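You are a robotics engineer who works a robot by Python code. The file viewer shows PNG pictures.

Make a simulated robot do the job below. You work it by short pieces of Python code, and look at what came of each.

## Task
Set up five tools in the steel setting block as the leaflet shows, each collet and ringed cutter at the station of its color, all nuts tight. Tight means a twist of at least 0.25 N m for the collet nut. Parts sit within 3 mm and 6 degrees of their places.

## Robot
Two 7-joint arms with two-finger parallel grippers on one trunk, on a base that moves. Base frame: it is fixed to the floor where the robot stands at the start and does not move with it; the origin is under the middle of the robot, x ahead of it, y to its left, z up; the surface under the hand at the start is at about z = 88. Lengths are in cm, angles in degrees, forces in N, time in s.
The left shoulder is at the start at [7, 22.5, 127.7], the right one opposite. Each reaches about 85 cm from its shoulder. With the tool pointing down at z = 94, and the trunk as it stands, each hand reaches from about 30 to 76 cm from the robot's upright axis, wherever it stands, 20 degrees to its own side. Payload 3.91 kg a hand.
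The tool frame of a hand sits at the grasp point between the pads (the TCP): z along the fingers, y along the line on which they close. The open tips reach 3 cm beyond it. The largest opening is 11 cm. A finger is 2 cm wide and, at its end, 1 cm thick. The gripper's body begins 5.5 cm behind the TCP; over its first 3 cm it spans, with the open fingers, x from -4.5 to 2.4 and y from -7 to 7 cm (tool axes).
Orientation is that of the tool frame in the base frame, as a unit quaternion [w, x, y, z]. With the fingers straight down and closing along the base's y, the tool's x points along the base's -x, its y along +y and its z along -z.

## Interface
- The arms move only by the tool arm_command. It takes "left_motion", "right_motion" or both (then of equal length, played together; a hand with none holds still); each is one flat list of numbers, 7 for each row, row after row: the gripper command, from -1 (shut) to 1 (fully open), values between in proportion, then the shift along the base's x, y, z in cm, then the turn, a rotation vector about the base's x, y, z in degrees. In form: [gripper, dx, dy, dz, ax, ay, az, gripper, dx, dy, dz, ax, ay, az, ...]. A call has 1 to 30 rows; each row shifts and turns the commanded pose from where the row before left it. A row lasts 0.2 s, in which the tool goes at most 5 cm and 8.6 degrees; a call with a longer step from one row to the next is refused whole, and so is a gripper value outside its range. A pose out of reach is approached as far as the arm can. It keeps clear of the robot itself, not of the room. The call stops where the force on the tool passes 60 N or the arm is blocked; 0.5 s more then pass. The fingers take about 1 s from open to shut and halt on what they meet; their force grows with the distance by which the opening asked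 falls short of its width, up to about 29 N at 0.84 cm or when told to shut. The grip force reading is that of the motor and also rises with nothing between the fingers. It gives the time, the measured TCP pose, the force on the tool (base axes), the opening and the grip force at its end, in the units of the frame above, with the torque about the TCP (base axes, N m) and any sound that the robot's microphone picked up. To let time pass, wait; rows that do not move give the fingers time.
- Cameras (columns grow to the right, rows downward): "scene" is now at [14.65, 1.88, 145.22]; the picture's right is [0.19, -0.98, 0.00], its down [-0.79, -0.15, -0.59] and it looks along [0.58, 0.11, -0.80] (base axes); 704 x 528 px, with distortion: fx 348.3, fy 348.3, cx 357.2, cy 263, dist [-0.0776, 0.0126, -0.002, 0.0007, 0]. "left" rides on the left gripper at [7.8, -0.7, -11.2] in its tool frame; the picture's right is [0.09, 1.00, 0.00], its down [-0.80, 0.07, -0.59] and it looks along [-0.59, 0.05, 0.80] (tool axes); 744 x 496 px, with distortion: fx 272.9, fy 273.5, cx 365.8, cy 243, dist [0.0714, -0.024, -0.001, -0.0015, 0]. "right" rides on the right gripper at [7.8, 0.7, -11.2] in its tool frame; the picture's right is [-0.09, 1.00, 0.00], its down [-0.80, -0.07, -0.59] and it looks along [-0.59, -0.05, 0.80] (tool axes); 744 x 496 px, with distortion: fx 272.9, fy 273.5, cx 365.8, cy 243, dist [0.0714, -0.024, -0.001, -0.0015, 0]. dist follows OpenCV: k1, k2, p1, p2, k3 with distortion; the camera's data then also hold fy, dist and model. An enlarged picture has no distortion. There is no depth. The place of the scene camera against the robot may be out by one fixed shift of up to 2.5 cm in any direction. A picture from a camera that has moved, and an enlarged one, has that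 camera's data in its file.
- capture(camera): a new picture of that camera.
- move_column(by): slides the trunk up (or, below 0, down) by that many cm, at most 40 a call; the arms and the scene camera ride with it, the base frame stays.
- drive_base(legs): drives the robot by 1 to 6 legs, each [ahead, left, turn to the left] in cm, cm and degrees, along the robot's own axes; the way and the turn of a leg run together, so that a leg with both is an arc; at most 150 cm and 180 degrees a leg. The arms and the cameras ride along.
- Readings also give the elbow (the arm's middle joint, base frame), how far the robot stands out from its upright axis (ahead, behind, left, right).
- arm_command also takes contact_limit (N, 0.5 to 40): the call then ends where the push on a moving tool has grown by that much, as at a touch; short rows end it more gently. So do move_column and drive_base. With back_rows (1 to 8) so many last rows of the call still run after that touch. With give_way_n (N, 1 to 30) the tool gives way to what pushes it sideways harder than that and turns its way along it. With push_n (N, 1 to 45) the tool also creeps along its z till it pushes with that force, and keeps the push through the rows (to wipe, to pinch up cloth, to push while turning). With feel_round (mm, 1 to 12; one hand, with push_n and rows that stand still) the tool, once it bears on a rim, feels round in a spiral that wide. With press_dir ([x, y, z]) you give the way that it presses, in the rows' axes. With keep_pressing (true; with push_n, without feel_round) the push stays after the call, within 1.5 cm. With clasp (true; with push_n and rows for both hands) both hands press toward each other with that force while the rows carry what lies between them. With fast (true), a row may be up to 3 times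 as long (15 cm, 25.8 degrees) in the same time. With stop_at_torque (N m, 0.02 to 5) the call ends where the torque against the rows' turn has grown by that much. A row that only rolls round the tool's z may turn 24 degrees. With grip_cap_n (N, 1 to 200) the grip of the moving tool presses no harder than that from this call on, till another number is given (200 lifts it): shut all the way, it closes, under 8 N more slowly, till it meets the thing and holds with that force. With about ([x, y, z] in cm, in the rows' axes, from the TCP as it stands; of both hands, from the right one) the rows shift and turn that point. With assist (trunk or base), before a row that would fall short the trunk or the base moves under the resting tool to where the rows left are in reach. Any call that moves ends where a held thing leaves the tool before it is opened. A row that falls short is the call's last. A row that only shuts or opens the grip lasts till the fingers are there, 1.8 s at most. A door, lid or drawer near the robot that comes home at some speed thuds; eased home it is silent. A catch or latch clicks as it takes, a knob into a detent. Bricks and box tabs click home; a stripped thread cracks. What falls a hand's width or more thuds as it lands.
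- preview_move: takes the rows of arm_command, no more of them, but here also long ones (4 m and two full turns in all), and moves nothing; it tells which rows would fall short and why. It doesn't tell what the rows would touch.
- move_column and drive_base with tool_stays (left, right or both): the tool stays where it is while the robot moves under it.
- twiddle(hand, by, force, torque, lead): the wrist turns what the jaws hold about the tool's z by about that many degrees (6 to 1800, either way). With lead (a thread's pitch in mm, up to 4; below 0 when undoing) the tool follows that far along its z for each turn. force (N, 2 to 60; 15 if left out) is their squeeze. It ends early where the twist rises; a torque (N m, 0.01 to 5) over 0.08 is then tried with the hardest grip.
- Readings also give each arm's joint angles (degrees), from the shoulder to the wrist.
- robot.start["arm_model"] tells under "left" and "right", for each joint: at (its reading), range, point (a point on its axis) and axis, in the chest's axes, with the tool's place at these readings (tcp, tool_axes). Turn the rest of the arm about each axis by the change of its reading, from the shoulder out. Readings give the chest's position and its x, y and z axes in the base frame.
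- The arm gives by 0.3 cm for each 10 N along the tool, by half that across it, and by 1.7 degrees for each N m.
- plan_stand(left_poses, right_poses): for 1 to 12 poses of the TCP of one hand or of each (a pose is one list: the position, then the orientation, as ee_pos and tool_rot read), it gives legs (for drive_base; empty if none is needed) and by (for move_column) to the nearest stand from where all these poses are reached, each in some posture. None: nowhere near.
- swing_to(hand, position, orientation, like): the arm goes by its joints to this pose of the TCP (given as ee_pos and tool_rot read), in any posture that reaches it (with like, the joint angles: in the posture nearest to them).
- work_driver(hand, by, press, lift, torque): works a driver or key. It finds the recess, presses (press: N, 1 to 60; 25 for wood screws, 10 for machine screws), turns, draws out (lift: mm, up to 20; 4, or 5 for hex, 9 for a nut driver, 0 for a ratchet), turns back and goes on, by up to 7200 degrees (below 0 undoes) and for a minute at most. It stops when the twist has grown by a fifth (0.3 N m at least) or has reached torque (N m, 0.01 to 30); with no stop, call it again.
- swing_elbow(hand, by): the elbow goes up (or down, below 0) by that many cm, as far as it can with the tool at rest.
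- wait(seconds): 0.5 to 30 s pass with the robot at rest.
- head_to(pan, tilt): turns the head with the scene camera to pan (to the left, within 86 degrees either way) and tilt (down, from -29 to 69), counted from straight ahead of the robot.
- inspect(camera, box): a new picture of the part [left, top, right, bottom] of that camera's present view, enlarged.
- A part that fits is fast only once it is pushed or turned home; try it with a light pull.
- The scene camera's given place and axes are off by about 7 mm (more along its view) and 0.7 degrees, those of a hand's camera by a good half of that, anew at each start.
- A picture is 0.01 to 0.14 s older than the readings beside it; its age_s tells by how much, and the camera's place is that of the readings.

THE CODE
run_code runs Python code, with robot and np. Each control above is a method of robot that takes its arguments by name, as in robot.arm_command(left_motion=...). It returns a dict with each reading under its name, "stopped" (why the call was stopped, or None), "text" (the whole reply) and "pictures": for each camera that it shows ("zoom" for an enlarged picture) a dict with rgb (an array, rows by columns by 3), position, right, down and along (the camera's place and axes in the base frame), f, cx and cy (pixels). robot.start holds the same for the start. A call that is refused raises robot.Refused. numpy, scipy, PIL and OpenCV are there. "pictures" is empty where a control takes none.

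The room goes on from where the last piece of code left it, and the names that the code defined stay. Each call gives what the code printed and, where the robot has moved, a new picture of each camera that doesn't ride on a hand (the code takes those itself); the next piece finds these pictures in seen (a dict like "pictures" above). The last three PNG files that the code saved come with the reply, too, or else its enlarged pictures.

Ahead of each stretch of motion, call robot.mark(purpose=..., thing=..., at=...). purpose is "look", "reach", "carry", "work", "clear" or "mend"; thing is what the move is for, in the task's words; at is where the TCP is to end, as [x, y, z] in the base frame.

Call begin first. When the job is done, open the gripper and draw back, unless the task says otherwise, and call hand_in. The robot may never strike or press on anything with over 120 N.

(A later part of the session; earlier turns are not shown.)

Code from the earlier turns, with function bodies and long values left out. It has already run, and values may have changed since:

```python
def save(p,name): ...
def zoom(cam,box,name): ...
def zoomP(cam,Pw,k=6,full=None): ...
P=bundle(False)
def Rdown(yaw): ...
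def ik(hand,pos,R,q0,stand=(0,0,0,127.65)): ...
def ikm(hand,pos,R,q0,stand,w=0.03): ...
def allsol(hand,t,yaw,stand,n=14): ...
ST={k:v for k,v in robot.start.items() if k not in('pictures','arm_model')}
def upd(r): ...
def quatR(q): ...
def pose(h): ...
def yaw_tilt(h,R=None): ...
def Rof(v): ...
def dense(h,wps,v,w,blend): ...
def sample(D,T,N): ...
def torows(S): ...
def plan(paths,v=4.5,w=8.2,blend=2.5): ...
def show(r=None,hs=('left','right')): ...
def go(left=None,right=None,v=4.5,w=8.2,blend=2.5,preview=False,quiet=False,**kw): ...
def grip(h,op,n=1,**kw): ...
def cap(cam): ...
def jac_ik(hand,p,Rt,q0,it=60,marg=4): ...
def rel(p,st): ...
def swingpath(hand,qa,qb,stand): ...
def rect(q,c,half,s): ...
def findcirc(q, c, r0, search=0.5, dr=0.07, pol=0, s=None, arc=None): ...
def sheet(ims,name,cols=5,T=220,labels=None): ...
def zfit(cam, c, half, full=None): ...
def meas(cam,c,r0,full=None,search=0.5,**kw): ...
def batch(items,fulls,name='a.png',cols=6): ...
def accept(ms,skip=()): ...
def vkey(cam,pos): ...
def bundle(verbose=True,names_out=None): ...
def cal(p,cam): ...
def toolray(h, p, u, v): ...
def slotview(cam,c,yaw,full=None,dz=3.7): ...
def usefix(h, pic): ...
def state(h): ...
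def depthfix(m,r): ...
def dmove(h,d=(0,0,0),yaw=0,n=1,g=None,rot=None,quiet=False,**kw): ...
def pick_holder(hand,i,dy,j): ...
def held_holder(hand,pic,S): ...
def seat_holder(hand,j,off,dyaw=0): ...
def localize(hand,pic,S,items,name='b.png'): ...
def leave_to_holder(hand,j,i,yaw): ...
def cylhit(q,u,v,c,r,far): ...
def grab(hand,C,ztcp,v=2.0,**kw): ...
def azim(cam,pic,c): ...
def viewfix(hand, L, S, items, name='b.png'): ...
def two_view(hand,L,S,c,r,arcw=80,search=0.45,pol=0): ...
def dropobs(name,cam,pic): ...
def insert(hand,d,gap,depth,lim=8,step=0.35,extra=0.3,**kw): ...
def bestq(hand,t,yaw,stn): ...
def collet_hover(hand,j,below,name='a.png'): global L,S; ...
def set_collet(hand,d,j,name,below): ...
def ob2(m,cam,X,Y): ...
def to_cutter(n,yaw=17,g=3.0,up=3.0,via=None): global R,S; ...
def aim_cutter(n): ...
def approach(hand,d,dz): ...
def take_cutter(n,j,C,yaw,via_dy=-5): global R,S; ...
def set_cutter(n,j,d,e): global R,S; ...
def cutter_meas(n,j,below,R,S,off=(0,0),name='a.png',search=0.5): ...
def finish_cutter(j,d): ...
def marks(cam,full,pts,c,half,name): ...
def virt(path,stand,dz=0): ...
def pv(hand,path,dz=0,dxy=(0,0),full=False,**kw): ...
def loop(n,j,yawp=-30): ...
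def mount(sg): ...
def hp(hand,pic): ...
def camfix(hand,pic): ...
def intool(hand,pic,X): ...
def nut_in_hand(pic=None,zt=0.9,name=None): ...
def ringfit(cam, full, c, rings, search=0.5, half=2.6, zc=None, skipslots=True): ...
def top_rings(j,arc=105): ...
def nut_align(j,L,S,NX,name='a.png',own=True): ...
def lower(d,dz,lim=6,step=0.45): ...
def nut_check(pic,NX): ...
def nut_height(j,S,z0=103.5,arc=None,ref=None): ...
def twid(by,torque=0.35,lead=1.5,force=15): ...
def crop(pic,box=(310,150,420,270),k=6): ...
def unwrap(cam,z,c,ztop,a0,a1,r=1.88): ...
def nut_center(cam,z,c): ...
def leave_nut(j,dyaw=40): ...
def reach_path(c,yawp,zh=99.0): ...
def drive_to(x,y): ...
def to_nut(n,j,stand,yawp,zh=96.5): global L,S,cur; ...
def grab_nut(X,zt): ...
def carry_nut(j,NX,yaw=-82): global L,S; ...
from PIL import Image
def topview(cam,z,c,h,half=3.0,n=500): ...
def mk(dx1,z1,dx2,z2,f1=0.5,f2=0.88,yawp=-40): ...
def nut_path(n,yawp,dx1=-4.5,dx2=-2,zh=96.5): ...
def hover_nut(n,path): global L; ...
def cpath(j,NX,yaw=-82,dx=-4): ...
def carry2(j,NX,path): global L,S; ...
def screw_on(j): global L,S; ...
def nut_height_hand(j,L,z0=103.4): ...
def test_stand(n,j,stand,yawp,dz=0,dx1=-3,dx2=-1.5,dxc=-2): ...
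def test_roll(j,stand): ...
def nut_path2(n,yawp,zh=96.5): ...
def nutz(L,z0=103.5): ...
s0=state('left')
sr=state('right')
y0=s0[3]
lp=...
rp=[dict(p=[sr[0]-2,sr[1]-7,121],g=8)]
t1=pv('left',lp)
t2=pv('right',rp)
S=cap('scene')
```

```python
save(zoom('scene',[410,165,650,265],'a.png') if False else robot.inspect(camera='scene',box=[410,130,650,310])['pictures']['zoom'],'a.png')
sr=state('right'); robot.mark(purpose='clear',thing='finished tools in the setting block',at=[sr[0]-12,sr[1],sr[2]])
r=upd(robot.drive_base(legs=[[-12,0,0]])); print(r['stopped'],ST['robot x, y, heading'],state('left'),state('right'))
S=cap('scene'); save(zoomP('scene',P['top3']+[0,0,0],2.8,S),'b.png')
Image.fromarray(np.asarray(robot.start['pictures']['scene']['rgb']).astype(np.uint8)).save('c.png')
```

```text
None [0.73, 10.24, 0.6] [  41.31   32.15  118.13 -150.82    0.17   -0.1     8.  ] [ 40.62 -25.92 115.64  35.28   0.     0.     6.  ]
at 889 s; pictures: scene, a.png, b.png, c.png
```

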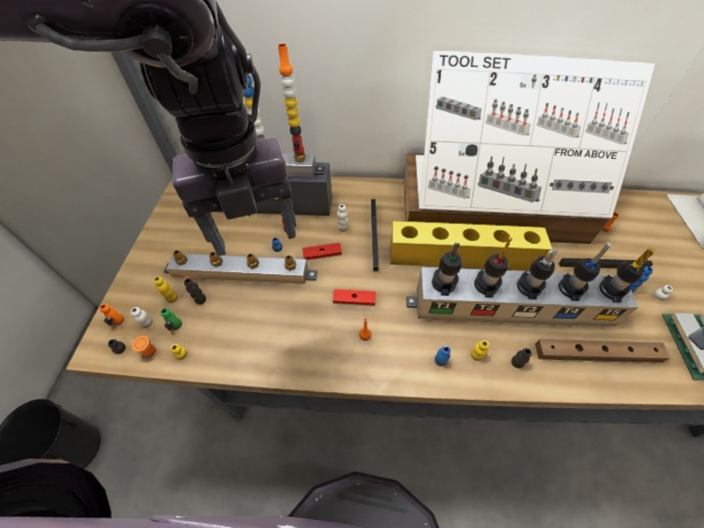

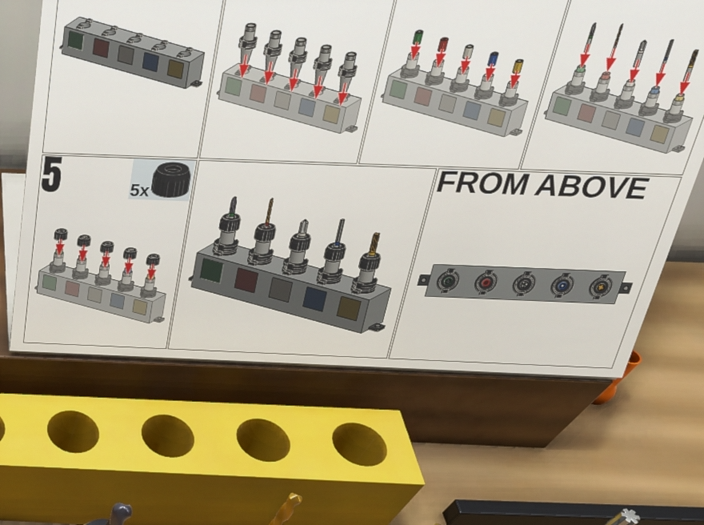

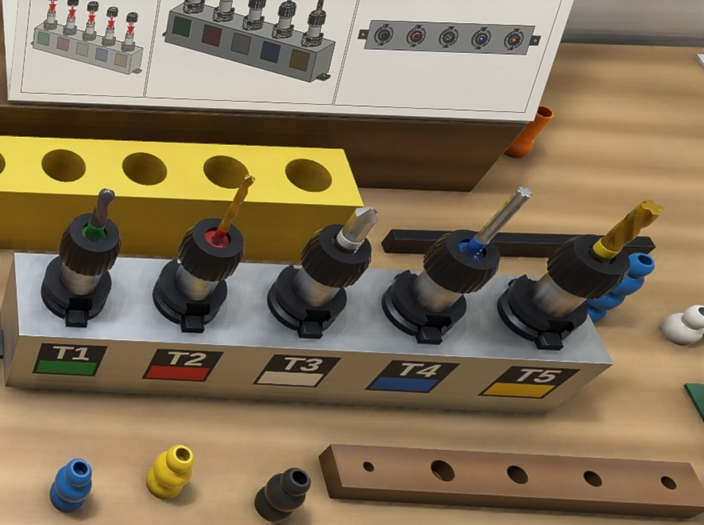

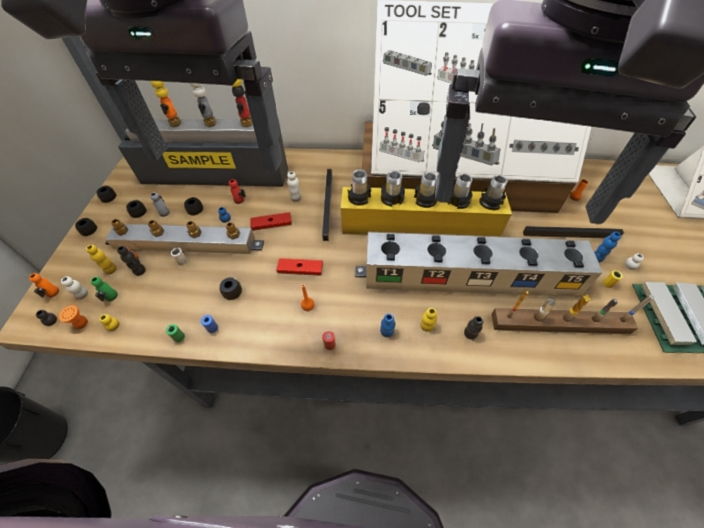

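Request:
hand_in()

```text
Handed in.
```

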